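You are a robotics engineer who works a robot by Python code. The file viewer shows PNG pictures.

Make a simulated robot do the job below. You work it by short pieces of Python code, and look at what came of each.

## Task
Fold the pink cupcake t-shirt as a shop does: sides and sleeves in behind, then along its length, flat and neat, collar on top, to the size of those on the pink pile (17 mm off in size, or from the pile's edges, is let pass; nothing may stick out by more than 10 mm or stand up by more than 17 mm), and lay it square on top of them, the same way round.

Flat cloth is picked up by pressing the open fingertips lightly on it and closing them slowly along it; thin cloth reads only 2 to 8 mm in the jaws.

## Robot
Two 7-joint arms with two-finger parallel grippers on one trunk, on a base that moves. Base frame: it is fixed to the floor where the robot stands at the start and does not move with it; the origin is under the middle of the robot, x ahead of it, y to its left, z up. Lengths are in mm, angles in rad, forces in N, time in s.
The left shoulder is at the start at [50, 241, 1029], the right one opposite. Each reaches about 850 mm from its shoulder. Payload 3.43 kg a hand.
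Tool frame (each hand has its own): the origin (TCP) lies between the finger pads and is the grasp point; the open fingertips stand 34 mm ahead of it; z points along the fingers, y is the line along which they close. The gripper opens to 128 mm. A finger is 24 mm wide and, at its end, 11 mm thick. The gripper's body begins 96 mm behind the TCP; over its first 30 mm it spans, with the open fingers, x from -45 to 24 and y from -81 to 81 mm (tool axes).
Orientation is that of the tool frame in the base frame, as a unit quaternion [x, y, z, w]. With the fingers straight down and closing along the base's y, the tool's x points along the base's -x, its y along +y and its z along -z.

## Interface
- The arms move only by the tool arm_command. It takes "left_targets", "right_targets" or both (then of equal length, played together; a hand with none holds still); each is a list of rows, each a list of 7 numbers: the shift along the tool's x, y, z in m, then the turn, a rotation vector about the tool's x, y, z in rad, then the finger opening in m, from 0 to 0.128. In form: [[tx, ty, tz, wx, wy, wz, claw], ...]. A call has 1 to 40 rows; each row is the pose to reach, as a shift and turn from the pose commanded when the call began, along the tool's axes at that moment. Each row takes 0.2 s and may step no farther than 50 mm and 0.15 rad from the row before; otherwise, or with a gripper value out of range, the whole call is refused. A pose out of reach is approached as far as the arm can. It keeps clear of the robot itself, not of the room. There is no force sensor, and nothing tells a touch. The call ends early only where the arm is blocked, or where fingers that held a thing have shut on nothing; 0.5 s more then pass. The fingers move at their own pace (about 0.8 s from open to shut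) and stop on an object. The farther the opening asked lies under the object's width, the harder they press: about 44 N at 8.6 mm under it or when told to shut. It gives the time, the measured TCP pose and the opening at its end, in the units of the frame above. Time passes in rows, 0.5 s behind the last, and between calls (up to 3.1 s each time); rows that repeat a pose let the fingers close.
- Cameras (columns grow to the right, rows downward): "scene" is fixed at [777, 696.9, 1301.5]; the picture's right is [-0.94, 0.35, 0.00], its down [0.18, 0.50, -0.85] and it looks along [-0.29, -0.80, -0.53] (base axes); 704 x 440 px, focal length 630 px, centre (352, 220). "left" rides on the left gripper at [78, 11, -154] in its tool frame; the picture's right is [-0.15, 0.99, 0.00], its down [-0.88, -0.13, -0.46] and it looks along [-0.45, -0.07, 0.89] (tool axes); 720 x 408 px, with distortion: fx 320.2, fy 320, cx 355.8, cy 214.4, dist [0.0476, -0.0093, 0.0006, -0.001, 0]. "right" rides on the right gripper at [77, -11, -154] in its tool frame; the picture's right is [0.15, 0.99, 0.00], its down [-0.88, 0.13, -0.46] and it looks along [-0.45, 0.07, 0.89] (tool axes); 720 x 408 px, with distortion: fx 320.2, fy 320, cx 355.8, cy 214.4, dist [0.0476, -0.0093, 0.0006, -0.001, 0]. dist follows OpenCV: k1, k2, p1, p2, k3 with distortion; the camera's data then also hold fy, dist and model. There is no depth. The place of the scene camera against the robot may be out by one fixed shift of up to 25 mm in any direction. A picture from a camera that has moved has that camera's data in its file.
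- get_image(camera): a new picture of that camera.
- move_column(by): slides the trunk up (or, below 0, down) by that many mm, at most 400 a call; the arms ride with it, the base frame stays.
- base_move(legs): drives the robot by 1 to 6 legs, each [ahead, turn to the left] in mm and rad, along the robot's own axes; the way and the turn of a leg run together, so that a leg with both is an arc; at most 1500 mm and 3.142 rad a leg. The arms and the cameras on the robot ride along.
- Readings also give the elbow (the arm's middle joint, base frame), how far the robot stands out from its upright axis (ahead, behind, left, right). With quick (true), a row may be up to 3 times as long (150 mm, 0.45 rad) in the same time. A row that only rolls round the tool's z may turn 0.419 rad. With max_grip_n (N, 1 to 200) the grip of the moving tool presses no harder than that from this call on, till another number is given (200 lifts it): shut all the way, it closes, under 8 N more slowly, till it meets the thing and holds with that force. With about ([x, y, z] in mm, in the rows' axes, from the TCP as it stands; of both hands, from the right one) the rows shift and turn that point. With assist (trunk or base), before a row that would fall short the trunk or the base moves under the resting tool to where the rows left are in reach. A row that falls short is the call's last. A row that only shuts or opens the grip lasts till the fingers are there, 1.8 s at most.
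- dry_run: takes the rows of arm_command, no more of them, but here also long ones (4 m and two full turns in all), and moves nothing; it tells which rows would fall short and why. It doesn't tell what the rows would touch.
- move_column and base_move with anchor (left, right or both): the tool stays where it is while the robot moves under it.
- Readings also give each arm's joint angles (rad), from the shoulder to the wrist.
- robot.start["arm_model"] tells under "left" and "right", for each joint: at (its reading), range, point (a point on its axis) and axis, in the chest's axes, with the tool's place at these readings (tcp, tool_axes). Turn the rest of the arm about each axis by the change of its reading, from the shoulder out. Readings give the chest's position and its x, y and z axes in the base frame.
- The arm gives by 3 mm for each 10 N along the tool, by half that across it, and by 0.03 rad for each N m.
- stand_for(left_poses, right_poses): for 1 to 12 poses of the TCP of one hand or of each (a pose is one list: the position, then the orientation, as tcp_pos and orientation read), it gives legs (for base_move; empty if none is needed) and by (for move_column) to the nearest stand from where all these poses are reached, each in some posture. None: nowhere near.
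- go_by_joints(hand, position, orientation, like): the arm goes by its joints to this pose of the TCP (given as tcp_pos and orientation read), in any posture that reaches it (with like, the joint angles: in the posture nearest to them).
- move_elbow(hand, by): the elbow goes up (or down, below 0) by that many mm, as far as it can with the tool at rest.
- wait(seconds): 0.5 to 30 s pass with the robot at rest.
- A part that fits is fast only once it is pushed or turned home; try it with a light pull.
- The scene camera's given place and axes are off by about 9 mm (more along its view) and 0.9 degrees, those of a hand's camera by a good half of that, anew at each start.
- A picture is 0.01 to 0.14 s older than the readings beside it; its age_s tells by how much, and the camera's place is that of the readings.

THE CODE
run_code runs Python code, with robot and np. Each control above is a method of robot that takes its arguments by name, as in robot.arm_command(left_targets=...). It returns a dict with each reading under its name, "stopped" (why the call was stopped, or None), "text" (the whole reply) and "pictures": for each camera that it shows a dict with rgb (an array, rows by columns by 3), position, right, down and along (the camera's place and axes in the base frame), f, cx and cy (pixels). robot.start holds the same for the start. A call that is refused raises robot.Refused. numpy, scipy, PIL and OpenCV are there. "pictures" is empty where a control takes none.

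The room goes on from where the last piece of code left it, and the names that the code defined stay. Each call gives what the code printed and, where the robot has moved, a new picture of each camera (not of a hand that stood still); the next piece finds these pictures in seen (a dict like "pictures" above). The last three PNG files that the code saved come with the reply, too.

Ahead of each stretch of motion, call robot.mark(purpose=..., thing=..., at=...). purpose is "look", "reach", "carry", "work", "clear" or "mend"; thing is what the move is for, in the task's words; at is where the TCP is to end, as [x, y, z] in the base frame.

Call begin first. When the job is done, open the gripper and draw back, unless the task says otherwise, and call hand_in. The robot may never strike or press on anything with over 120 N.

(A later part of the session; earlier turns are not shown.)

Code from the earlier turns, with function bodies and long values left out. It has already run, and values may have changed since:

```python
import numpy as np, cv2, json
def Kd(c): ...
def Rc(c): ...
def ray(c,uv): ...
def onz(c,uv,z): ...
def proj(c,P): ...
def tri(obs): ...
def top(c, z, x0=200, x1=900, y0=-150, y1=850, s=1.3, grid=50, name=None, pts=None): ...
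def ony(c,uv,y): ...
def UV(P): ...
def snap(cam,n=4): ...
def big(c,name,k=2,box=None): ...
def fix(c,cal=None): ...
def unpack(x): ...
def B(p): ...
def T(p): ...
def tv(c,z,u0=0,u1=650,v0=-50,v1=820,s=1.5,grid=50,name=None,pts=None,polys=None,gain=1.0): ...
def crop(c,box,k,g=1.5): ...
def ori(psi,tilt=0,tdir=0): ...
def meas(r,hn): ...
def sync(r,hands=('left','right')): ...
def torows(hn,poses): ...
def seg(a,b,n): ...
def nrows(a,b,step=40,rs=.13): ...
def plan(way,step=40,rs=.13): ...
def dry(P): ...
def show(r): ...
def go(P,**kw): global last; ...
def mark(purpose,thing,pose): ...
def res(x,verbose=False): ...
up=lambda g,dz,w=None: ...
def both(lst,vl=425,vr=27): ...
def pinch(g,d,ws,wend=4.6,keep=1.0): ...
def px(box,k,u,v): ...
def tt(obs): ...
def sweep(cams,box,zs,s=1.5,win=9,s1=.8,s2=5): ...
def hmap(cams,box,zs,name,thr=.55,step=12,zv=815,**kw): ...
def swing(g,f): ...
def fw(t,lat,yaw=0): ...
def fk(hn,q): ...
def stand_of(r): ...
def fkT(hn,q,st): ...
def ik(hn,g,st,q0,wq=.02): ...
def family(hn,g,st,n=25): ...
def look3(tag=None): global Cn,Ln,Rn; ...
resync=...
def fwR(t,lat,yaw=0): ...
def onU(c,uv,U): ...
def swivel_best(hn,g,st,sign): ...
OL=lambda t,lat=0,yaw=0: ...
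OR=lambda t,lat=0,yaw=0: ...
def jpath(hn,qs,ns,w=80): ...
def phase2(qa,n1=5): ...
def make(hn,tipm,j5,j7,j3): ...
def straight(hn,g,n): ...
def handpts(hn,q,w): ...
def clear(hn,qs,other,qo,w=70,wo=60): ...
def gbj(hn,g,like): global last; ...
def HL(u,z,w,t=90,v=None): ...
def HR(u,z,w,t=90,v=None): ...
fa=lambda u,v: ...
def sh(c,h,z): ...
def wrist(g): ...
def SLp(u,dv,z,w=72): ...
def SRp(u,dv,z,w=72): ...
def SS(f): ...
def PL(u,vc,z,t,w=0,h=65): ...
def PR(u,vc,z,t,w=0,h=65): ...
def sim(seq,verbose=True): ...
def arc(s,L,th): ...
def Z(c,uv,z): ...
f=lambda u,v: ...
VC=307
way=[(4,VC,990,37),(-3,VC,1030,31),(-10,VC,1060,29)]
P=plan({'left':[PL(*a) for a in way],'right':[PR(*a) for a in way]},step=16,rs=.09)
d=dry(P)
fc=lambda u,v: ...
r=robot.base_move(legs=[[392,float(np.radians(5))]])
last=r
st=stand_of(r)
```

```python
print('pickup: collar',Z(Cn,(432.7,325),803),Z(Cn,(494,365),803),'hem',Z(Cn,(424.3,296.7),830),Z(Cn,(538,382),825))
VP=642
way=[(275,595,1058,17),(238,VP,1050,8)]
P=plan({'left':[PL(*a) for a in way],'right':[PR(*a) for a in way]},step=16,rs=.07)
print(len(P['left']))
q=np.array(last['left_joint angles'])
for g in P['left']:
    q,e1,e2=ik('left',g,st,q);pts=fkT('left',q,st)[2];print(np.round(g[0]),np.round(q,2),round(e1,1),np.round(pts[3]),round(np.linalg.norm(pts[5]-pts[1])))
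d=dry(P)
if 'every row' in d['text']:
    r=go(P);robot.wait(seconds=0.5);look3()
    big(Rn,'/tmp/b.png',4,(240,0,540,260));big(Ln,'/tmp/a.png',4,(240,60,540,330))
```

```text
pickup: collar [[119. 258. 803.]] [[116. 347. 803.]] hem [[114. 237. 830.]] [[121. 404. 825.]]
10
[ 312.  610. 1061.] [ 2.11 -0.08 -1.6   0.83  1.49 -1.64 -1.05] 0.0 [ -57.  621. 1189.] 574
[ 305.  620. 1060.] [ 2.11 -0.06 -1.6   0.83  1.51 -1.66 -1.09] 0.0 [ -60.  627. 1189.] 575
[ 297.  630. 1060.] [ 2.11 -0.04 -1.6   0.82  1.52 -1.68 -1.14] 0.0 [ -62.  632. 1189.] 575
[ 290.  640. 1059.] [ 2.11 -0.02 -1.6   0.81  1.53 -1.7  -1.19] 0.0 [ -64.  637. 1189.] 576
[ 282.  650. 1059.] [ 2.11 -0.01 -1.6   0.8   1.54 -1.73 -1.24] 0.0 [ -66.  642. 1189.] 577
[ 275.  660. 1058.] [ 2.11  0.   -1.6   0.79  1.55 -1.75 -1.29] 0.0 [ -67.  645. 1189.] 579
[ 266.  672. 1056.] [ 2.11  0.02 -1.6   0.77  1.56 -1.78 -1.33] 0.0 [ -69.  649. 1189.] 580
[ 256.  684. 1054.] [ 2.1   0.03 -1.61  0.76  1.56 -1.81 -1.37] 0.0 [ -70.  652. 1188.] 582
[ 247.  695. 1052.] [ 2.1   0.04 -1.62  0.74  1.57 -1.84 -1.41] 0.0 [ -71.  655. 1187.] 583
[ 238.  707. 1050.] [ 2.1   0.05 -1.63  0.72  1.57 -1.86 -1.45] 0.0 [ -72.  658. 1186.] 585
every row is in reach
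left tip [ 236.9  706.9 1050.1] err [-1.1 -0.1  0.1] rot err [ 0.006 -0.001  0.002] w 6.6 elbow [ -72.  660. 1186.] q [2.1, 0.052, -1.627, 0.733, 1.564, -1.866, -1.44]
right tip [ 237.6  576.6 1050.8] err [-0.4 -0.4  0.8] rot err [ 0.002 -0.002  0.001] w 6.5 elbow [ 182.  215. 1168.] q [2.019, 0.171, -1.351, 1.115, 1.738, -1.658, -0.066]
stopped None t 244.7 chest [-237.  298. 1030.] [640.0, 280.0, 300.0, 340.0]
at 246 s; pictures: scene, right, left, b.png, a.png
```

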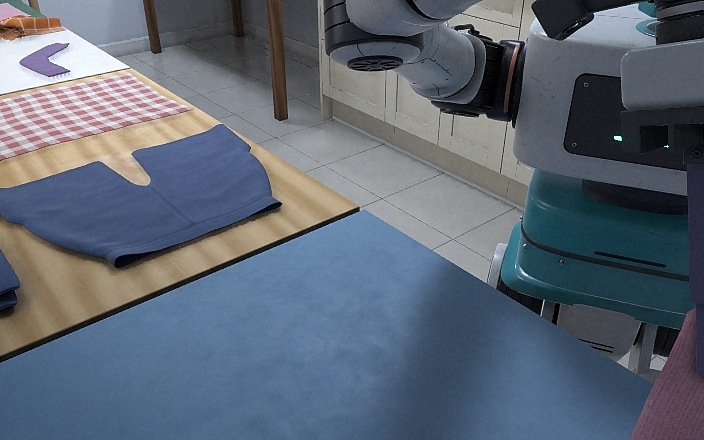

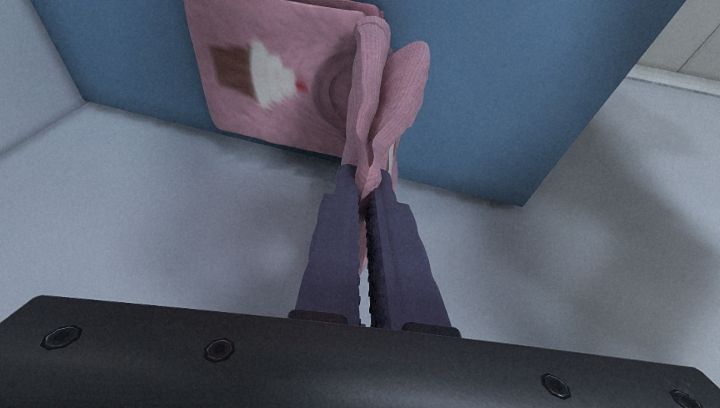

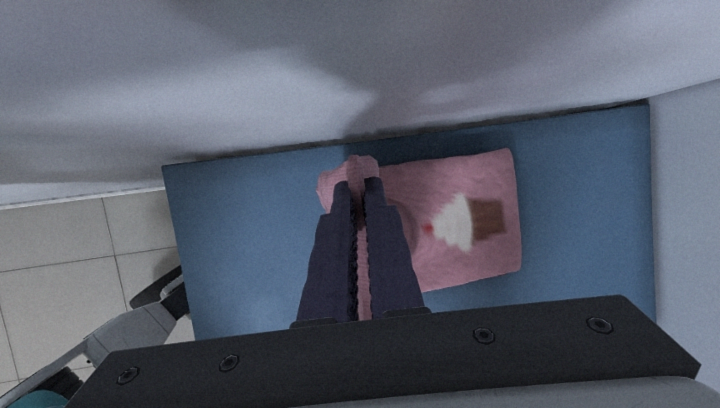

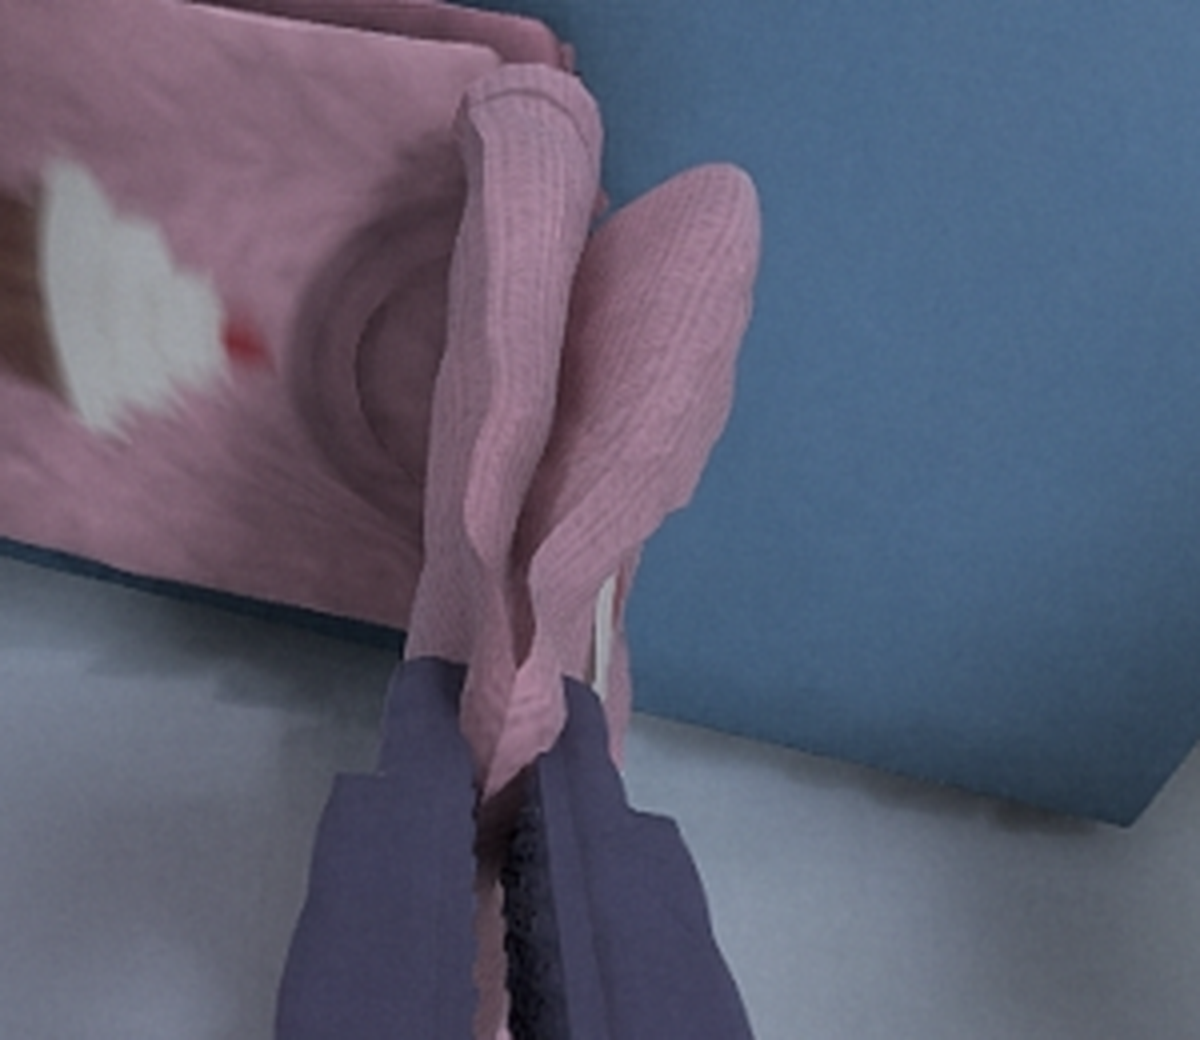

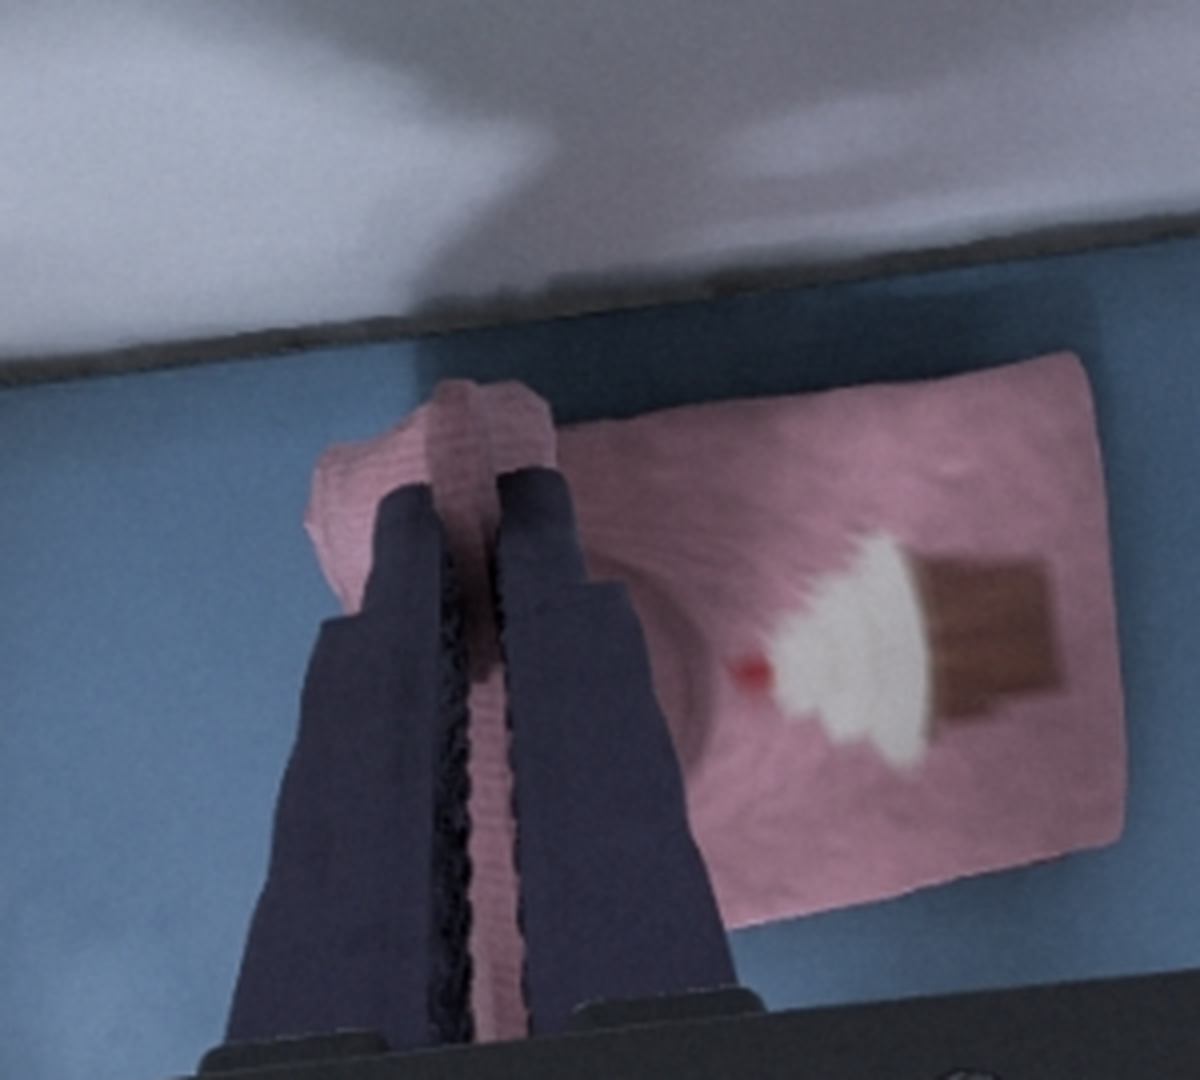

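```python
fr=lambda u,v:(240+u/4,v/4);fl=lambda u,v:(240+u/4,60+v/4)
print('hem R far/mid/near',Z(Rn,fr(465,95),873),Z(Rn,fr(530,65),873),Z(Rn,fr(600,125),873))
print('sh R',Z(Rn,fr(735,165),875),Z(Rn,fr(760,220),875))
print('hem L',Z(Ln,fl(550,405),868),Z(Ln,fl(515,380),868),'sh L',Z(Ln,fl(320,450),885),Z(Ln,fl(305,520),880))
print('pile sh R',Z(Rn,fr(492,47),832), 'pile corner',Z(Ln,fl(1078,352),832),Z(Ln,fl(1122,840),832))
print(T(Rn['position']),T(Ln['position']))
```

```text
hem R far/mid/near [[280. 549. 873.]] [[267. 541. 873.]] [[249. 549. 873.]]
sh R [[218. 550. 875.]] [[209. 560. 875.]]
hem L [[283. 734. 868.]] [[273. 743. 868.]] sh L [[212. 730. 885.]] [[205. 711. 880.]]
pile sh R [[281. 550. 832.]] pile corner [[469. 727. 832.]] [[471. 556. 832.]]
[ 228.54086254  438.67312905 1201.1       ] [ 221.13137144  715.5263563  1253.3       ]
at 246 s; pictures: none, as the robot has not moved
```

```python
VP=641
way=[(232,VP,1030,7),(231,VP,1014,6),(238,VP,1007,7),(250,VP,1002,8),(264,VP,996,10),(280,VP,988,13)]
P=plan({'left':[PL(*a) for a in way],'right':[PR(*a) for a in way]},step=12,rs=.07)
q=np.array(last['left_joint angles'])
for g in P['left']:
    q,e1,e2=ik('left',g,st,q);pts=fkT('left',q,st)[2];print(np.round(g[0]),np.round(q,2),round(e1,1),np.round(pts[3]),round(np.linalg.norm(pts[5]-pts[1])))
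d=dry(P)
if 'every row' in d['text']:
    r=go(P);look3()
    big(Rn,'/tmp/b.png',4,(260,0,560,260));big(Ln,'/tmp/a.png',4,(220,60,520,330))
```

```text
[ 235.  706. 1040.] [ 2.08  0.07 -1.63  0.77  1.57 -1.86 -1.42] 0.0 [ -73.  666. 1182.] 580
[ 232.  706. 1030.] [ 2.07  0.09 -1.63  0.82  1.57 -1.86 -1.39] 0.0 [ -75.  673. 1179.] 575
[ 232.  706. 1022.] [ 2.06  0.1  -1.63  0.84  1.57 -1.85 -1.38] 0.0 [ -75.  675. 1175.] 573
[ 231.  706. 1014.] [ 2.05  0.1  -1.64  0.86  1.57 -1.85 -1.37] 0.0 [ -74.  677. 1172.] 571
[ 238.  706. 1007.] [ 2.04  0.1  -1.64  0.86  1.56 -1.82 -1.36] 0.0 [ -72.  678. 1168.] 571
[ 244.  706. 1004.] [ 2.03  0.09 -1.64  0.84  1.55 -1.81 -1.36] 0.0 [ -69.  675. 1166.] 573
[ 250.  706. 1002.] [ 2.02  0.08 -1.64  0.82  1.55 -1.79 -1.37] 0.0 [ -67.  672. 1165.] 575
[257. 706. 999.] [ 2.01  0.07 -1.65  0.81  1.54 -1.77 -1.37] 0.0 [ -65.  671. 1162.] 576
[264. 706. 996.] [ 2.01  0.07 -1.65  0.8   1.53 -1.75 -1.37] 0.0 [ -63.  670. 1160.] 577
[272. 706. 992.] [ 2.    0.07 -1.65  0.81  1.52 -1.72 -1.35] 0.0 [ -62.  671. 1158.] 577
[280. 706. 988.] [ 1.99  0.07 -1.65  0.81  1.51 -1.69 -1.34] 0.0 [ -61.  672. 1155.] 576
every row is in reach
left tip [279.  705.6 988.1] err [-1.  -0.4  0.1] rot err [ 0.005 -0.005 -0.001] w 6.6 elbow [ -61.  675. 1152.] q [1.977, 0.077, -1.62, 0.834, 1.482, -1.696, -1.326]
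right tip [280.  575.7 988.6] err [ 0.  -0.3  0.6] rot err [ 0.002  0.003 -0.002] w 6.5 elbow [ 201.  199. 1138.] q [1.922, 0.248, -1.431, 1.237, 1.625, -1.527, -0.077]
stopped None t 248.2 chest [-237.  298. 1030.] [670.0, 280.0, 310.0, 360.0]
at 248 s; pictures: scene, right, left, b.png, a.png
```

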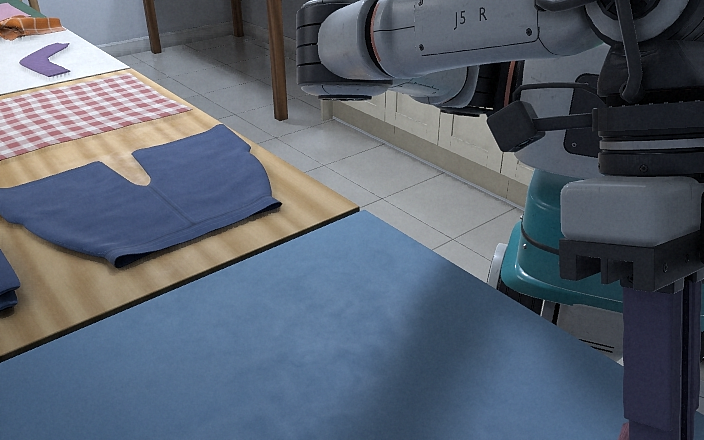

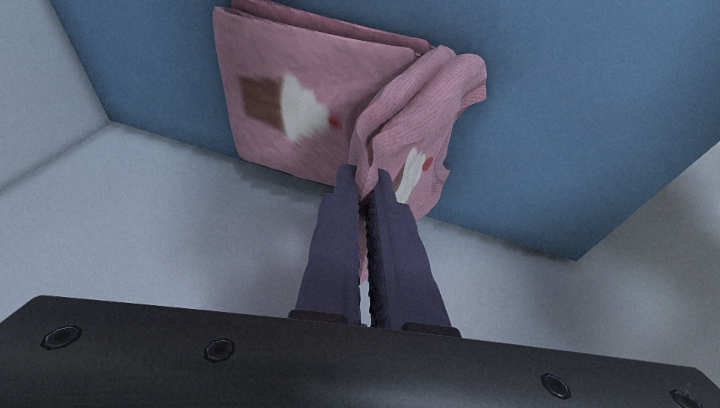

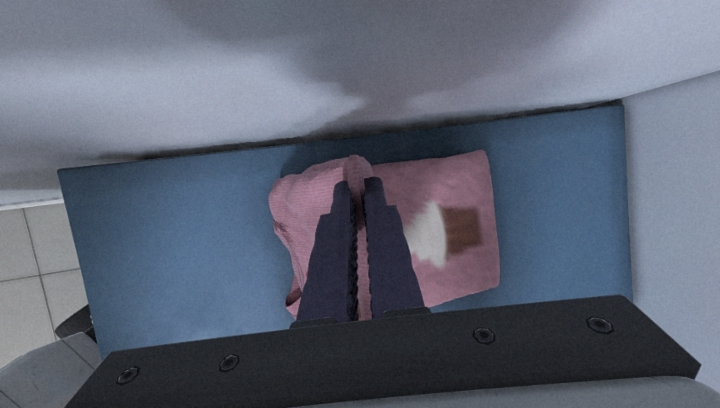

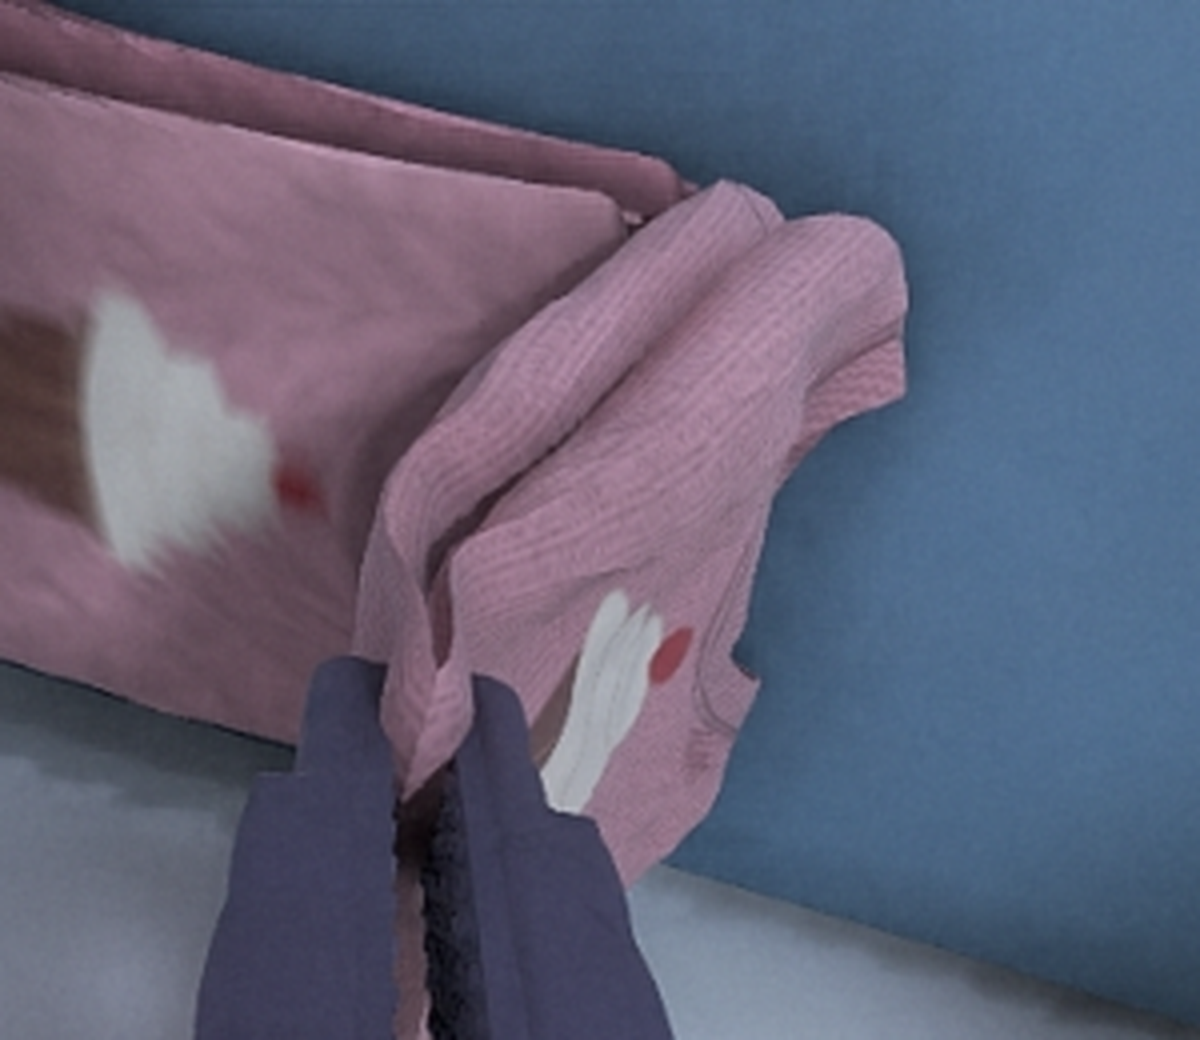

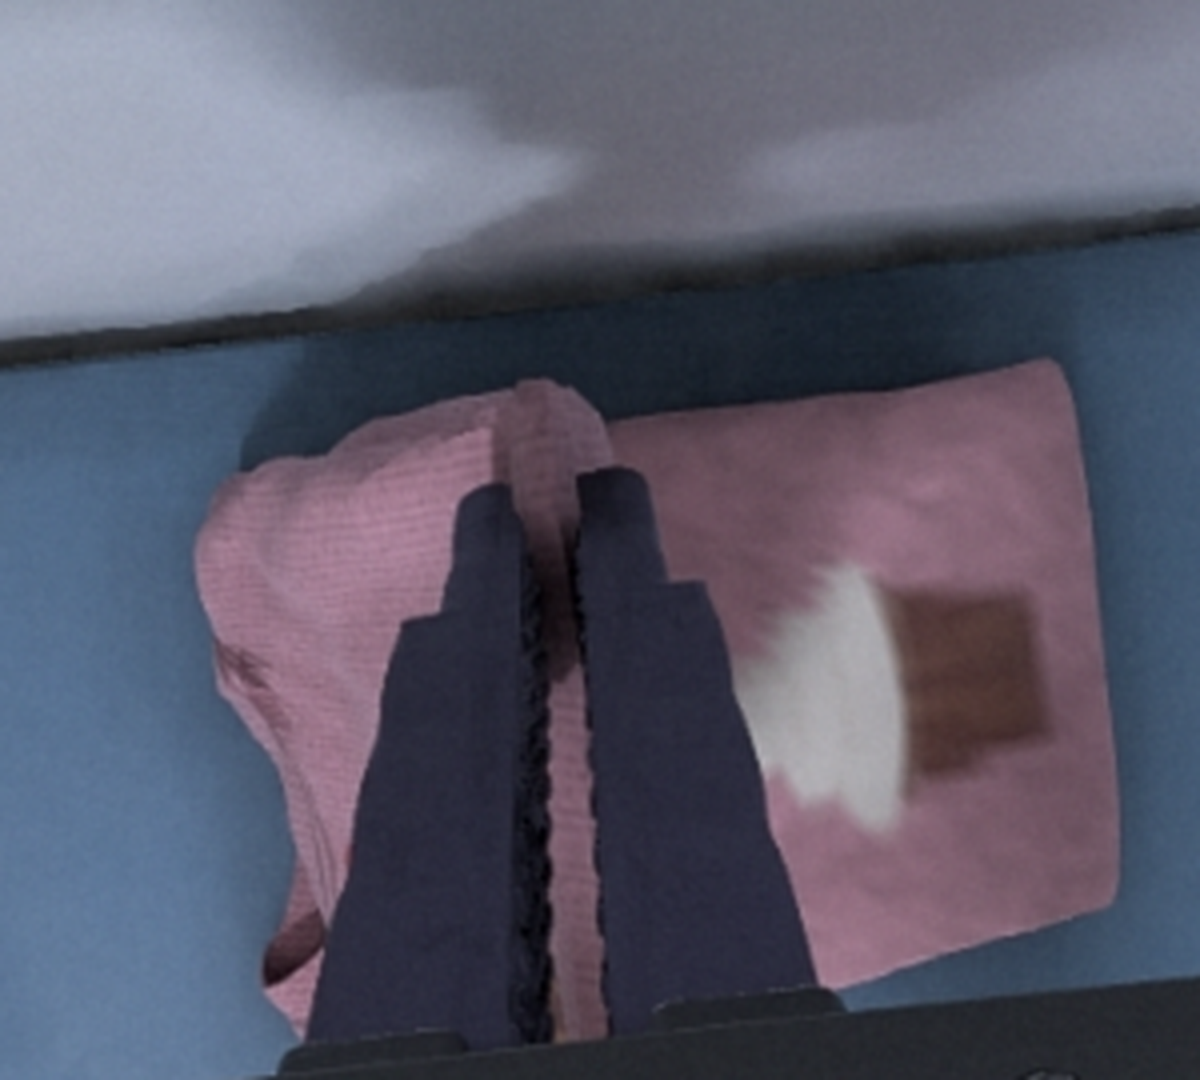

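```python
way=[(295,VP,993,17),(313,VP,994,21),(336,VP,986,25),(358,VP,971,28)]
P=plan({'left':[PL(*a) for a in way],'right':[PR(*a) for a in way]},step=10,rs=.07)
q=np.array(last['left_joint angles'])
for g in P['left']:
    q,e1,e2=ik('left',g,st,q);pts=fkT('left',q,st)[2]
print(np.round(g[0]),np.round(q,2),round(e1,1),np.round(pts[3]),round(np.linalg.norm(pts[5]-pts[1])))
d=dry(P)
if 'every row' in d['text']:
    r=go(P);look3()
    big(Rn,'/tmp/b.png',4,(290,30,590,290));big(Ln,'/tmp/a.png',4,(170,90,470,360))
    tv(Rn,835,160,500,480,780,s=3,grid=20,name='/tmp/c.png')
```

```text
[358. 706. 971.] [ 1.9   0.04 -1.63  0.79  1.37 -1.4  -1.23] 0.0 [ -49.  670. 1130.] 578
every row is in reach
left tip [357.1 705.6 970.8] err [-0.9 -0.4 -0.2] rot err [ 0.005  0.001 -0.001] w 6.5 elbow [ -50.  671. 1132.] q [1.908, 0.049, -1.642, 0.803, 1.382, -1.4, -1.227]
right tip [357.9 575.5 971.1] err [-0.1 -0.5  0.1] rot err [ 0.002 -0.001 -0.005] w 6.5 elbow [ 208.  192. 1126.] q [1.89, 0.281, -1.527, 1.276, 1.377, -1.395, -0.127]
stopped None t 250.9 chest [-237.  298. 1030.] [730.0, 280.0, 300.0, 370.0]
at 251 s; pictures: scene, right, left, b.png, a.png, c.png
```

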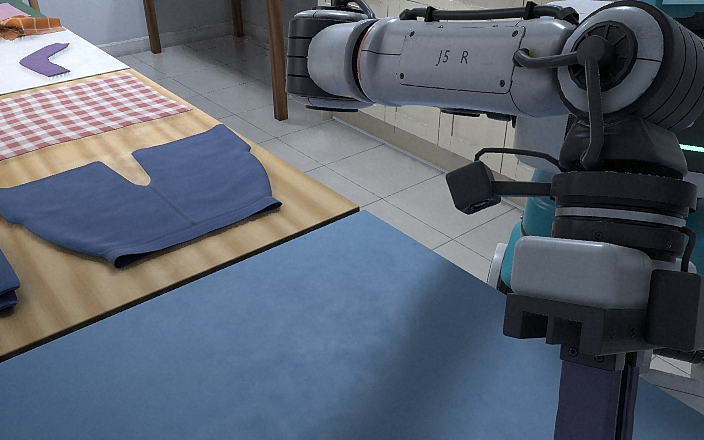

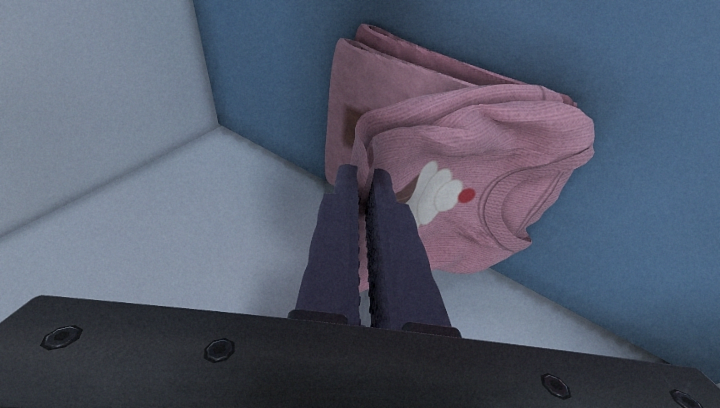

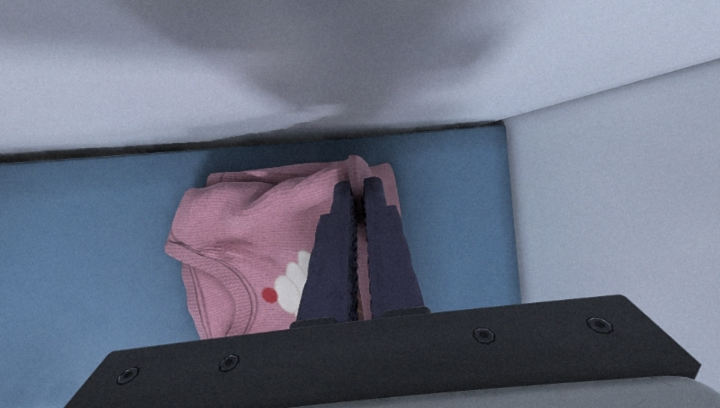

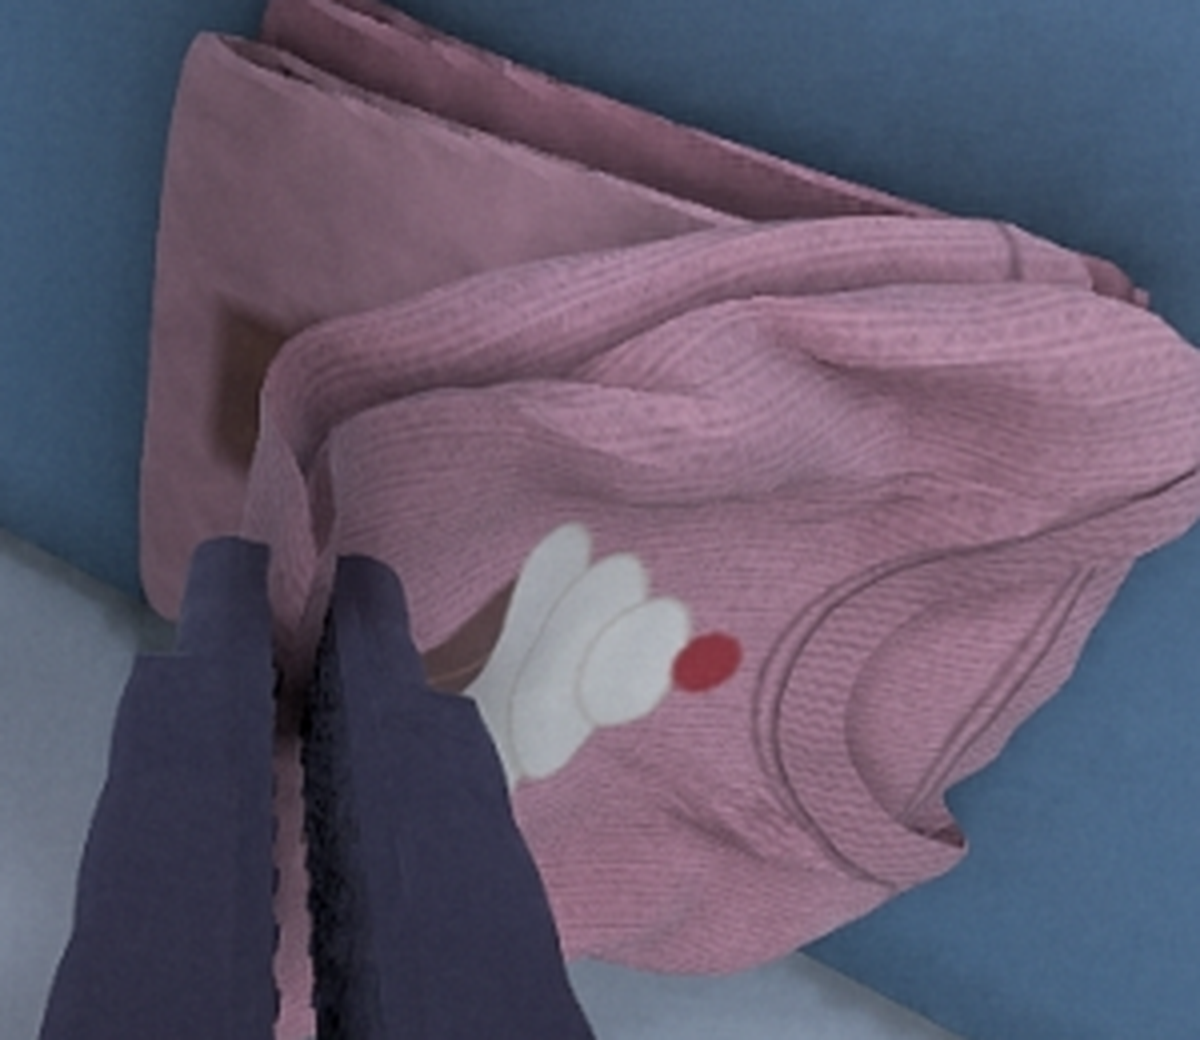

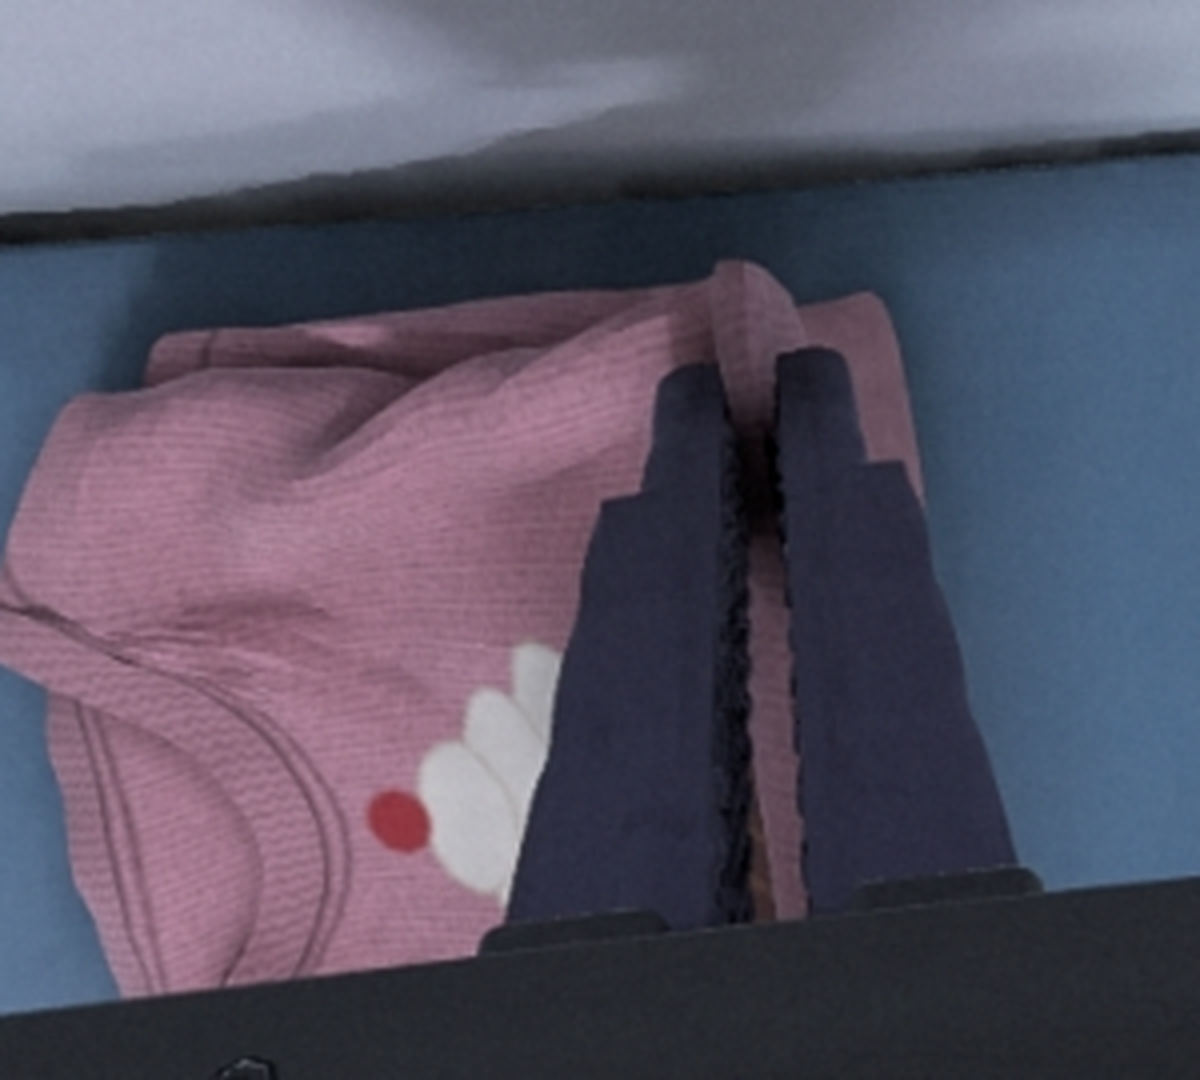

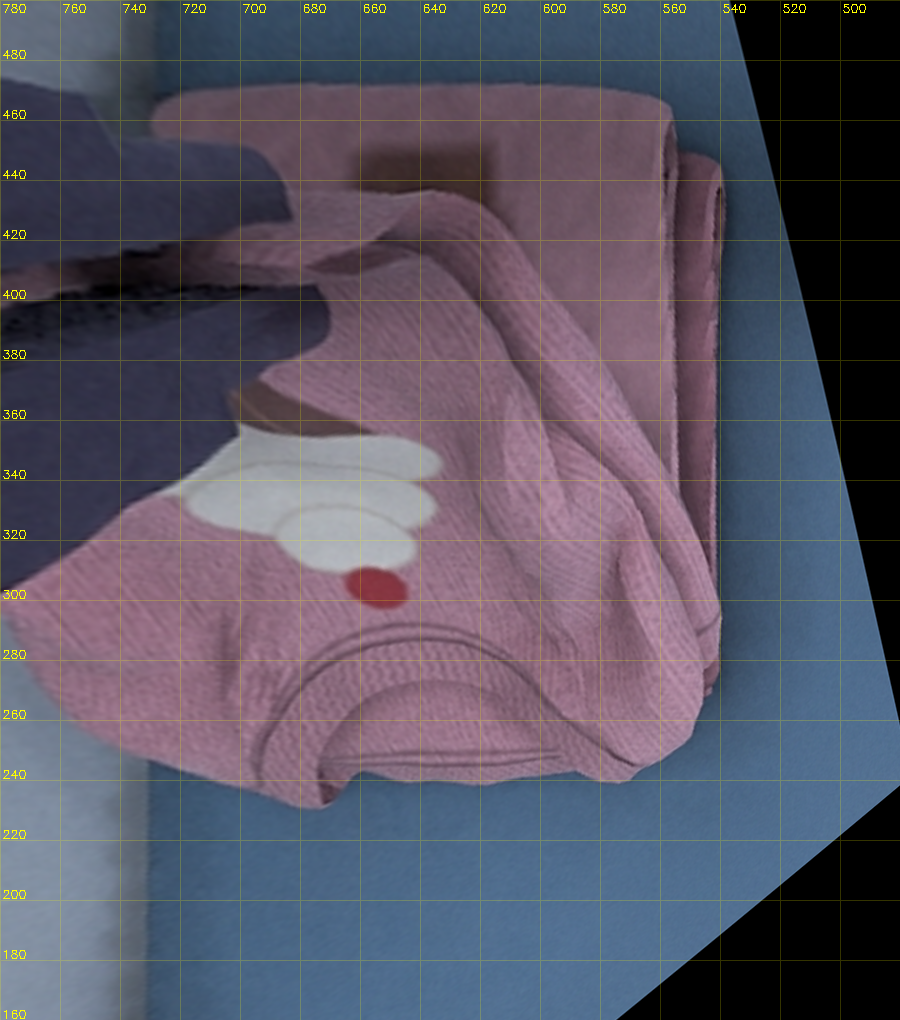

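```python
fr=lambda u,v:(290+u/4,30+v/4);fl=lambda u,v:(170+u/4,90+v/4)
print('collar tip L',tt([(Rn,fr(966,848)),(Ln,(165,252))]),'cherry',tt([(Rn,fr(707,661)),(Ln,fl(400,821))]),'hemL',Z(Ln,fl(160,338),838),'hemR',Z(Rn,fr(1088,258),835))
way=[(382,VP,950,32),(406,VP,925,36),(426,VP,900,40)]
P=plan({'left':[PL(*a) for a in way],'right':[PR(*a) for a in way]},step=12,rs=.07)
q=np.array(last['left_joint angles'])
for g in P['left']:
    q,e1,e2=ik('left',g,st,q);pts=fkT('left',q,st)[2]
print(np.round(g[0]),np.round(q,2),round(e1,1),np.round(pts[3]),round(np.linalg.norm(pts[5]-pts[1])))
d=dry(P)
if 'every row' in d['text']:
    r=go(P);look3()
    big(Rn,'/tmp/b.png',3,(290,60,690,330))
    tv(Rn,845,180,500,480,780,s=3,grid=20,name='/tmp/c.png');tv(Ln,845,180,500,480,780,s=3,grid=20,name='/tmp/a.png')
```

```text
collar tip L (array([229.3, 677.4, 828.7]), [[-0.2, -0.1], [-0.3, 0.1]]) cherry (array([304. , 626.3, 871.2]), [[-0.6, -0.2], [-0.7, 0.3]]) hemL [[277. 740. 838.]] hemR [[280. 541. 835.]]
[426. 706. 900.] [ 1.74  0.01 -1.71  0.75  1.22 -1.07 -1.06] 0.0 [ -33.  665. 1081.] 582
every row is in reach
left tip [424.9 705.3 899.9] err [-1.1 -0.7 -0.1] rot err [-0.001  0.003 -0.002] w 6.5 elbow [ -33.  666. 1083.] q [1.752, 0.009, -1.73, 0.766, 1.234, -1.061, -1.056]
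right tip [425.5 575.  900.5] err [-0.5 -1.   0.5] rot err [ 0.004  0.001 -0.002] w 6.5 elbow [ 219.  185. 1090.] q [1.777, 0.319, -1.682, 1.316, 1.1, -1.175, -0.065]
stopped None t 253.5 chest [-237.  298. 1030.] [790.0, 280.0, 290.0, 380.0]
at 254 s; pictures: scene, right, left, b.png, c.png, a.png
```

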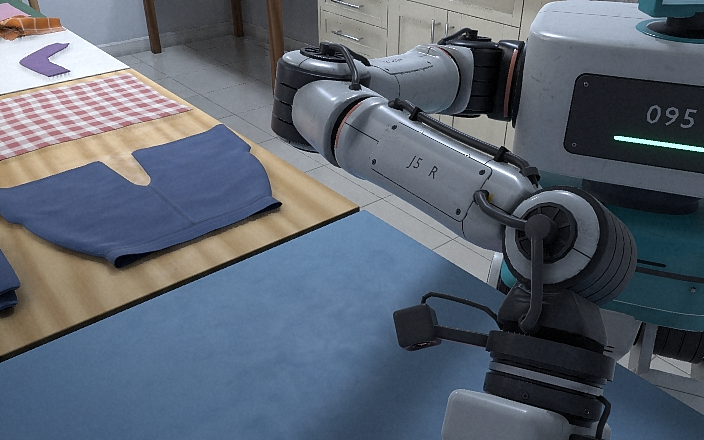

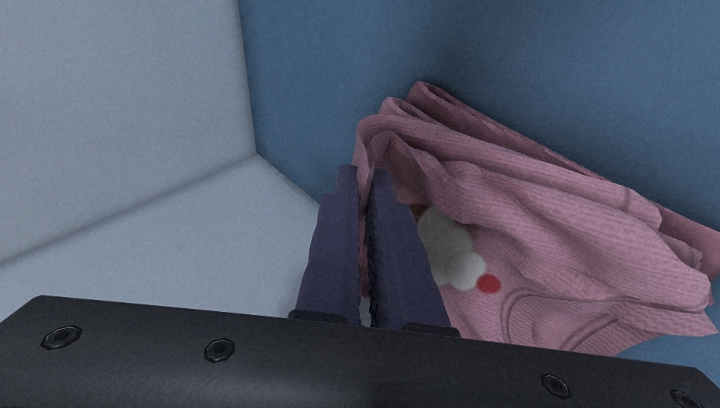

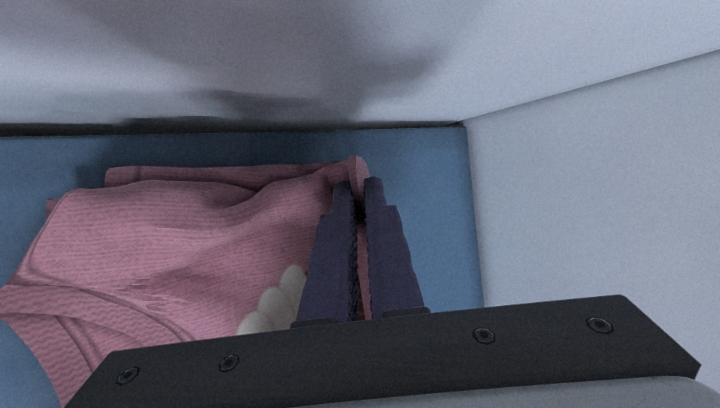

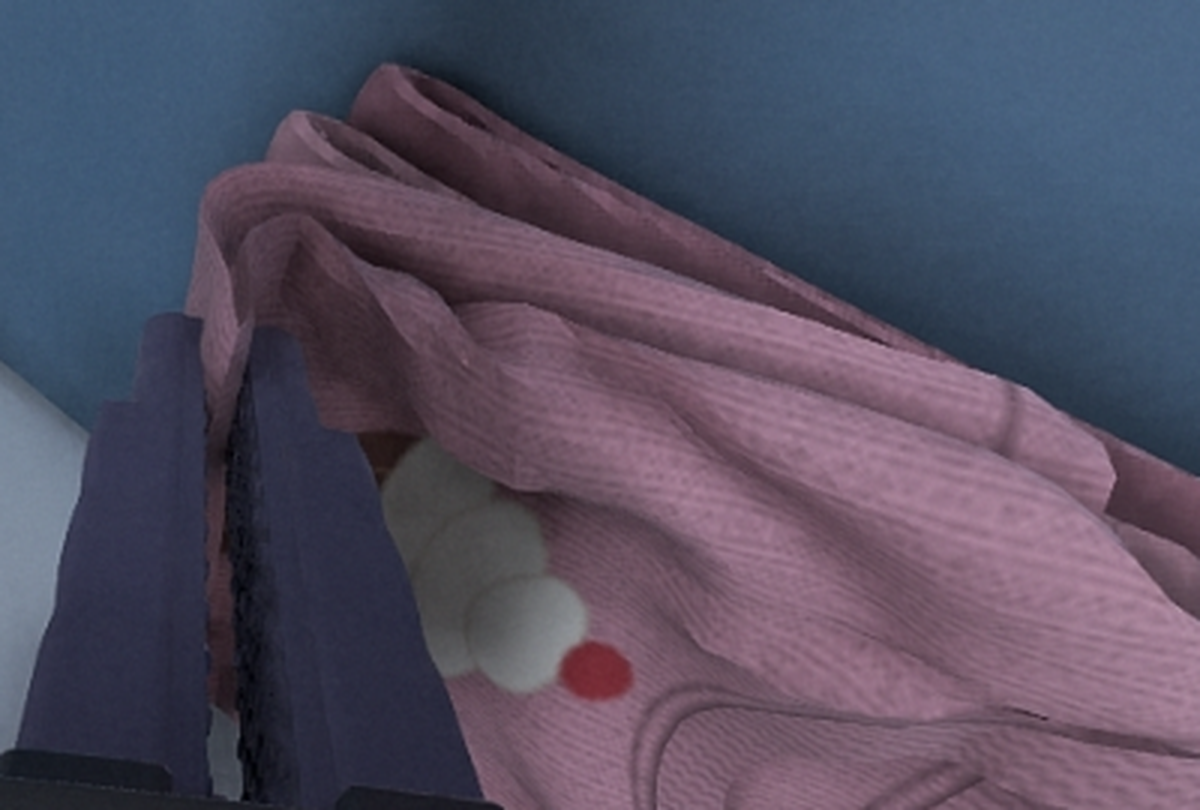

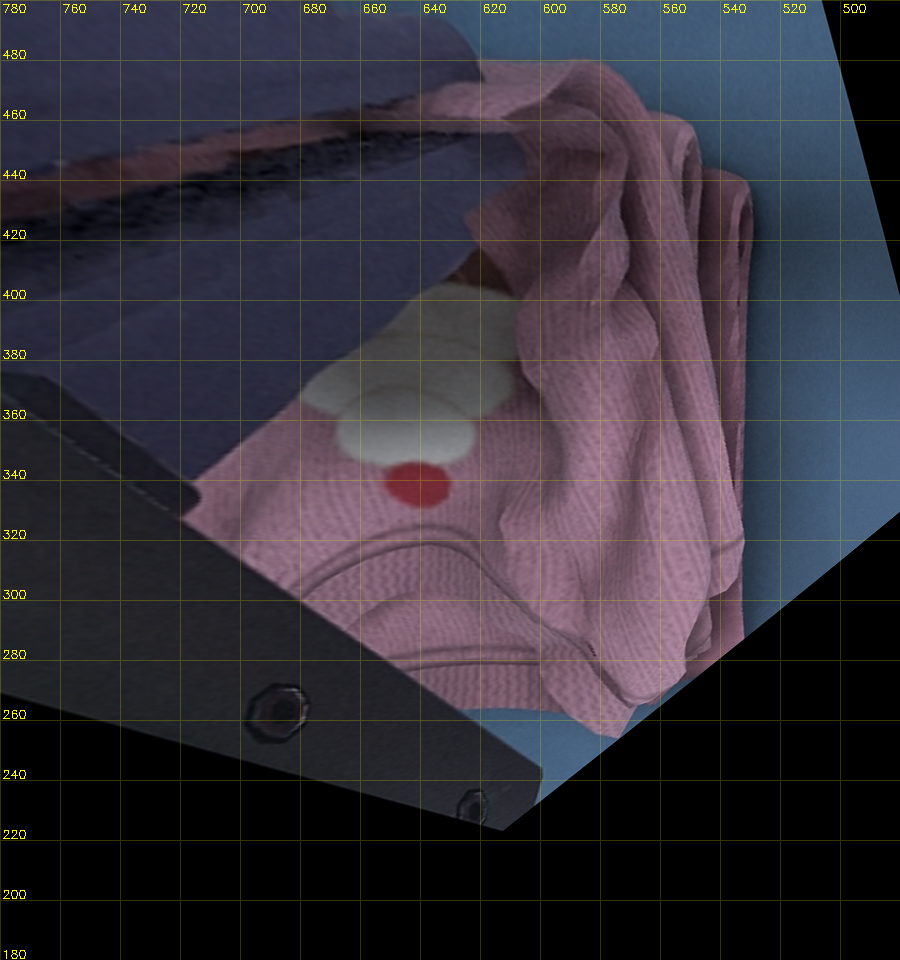

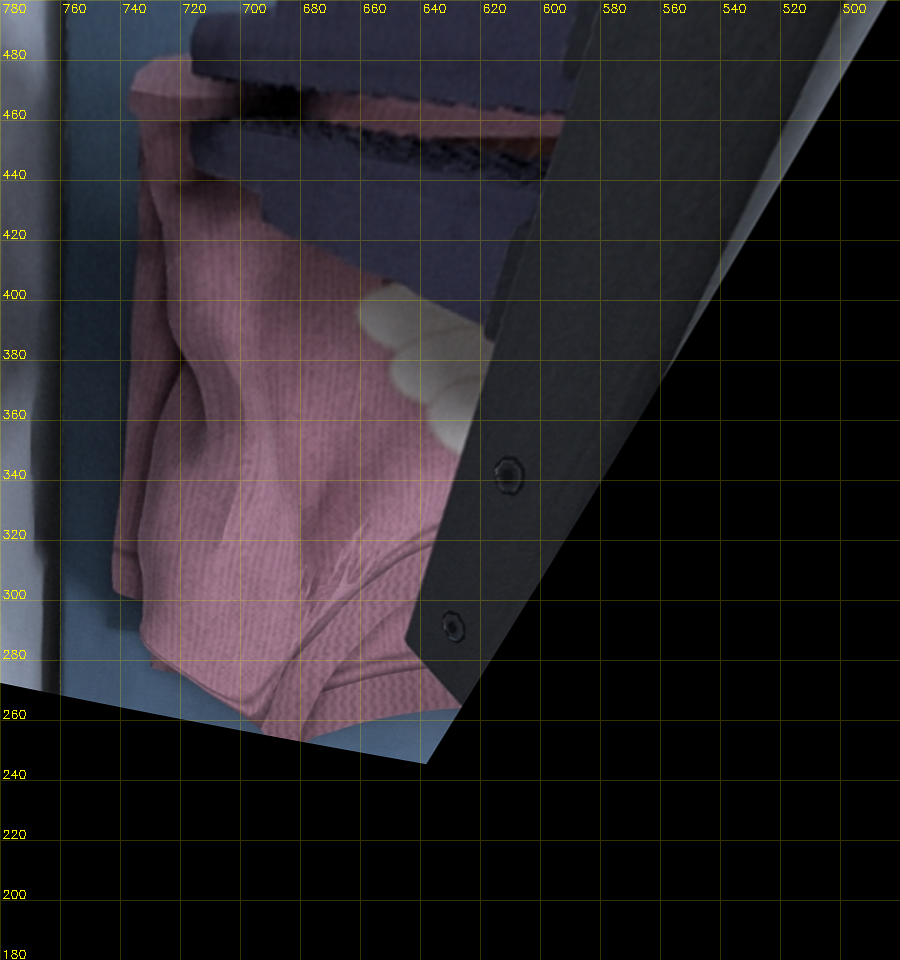

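```python
VP=638
way=[(400,641,932,35),(360,640,974,28),(315,639,1003,21),(272,VP,1020,13),(242,VP,1024,8)]
P=plan({'left':[PL(*a) for a in way],'right':[PR(*a) for a in way]},step=18,rs=.07)
q=np.array(last['left_joint angles']);ev=[]
for g in P['left']:
    q,e1,e2=ik('left',g,st,q);pts=fkT('left',q,st)[2];ev.append((round(pts[3][1]),round(np.linalg.norm(pts[5]-pts[1]))))
print(ev)
d=dry(P)
if 'every row' in d['text']:
    mark('mend','folded pink cupcake t-shirt',P['left'][-1])
    r=go(P);look3()
    big(Rn,'/tmp/b.png',4,(240,0,540,260));big(Ln,'/tmp/a.png',4,(240,60,540,330))
```

```text
[(666, 581), (667, 580), (667, 580), (667, 580), (667, 580), (666, 580), (665, 581), (666, 580), (667, 579), (667, 579), (666, 579), (665, 580), (664, 581), (666, 579), (669, 577)]
every row is in reach
left tip [ 241.5  702.7 1024.1] err [-0.5 -0.3  0.1] rot err [ 0.001  0.001 -0.003] w 6.5 elbow [ -71.  671. 1174.] q [2.051, 0.082, -1.611, 0.82, 1.545, -1.838, -1.381]
right tip [ 242.   572.5 1024.4] err [-0.  -0.5  0.4] rot err [-0.001 -0.005 -0.001] w 6.3 elbow [ 193.  206. 1152.] q [1.962, 0.215, -1.349, 1.208, 1.698, -1.628, -0.031]
stopped None t 257.2 chest [-236.  298. 1031.] [640.0, 280.0, 310.0, 360.0]
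at 259 s; pictures: scene, right, left, b.png, a.png
```

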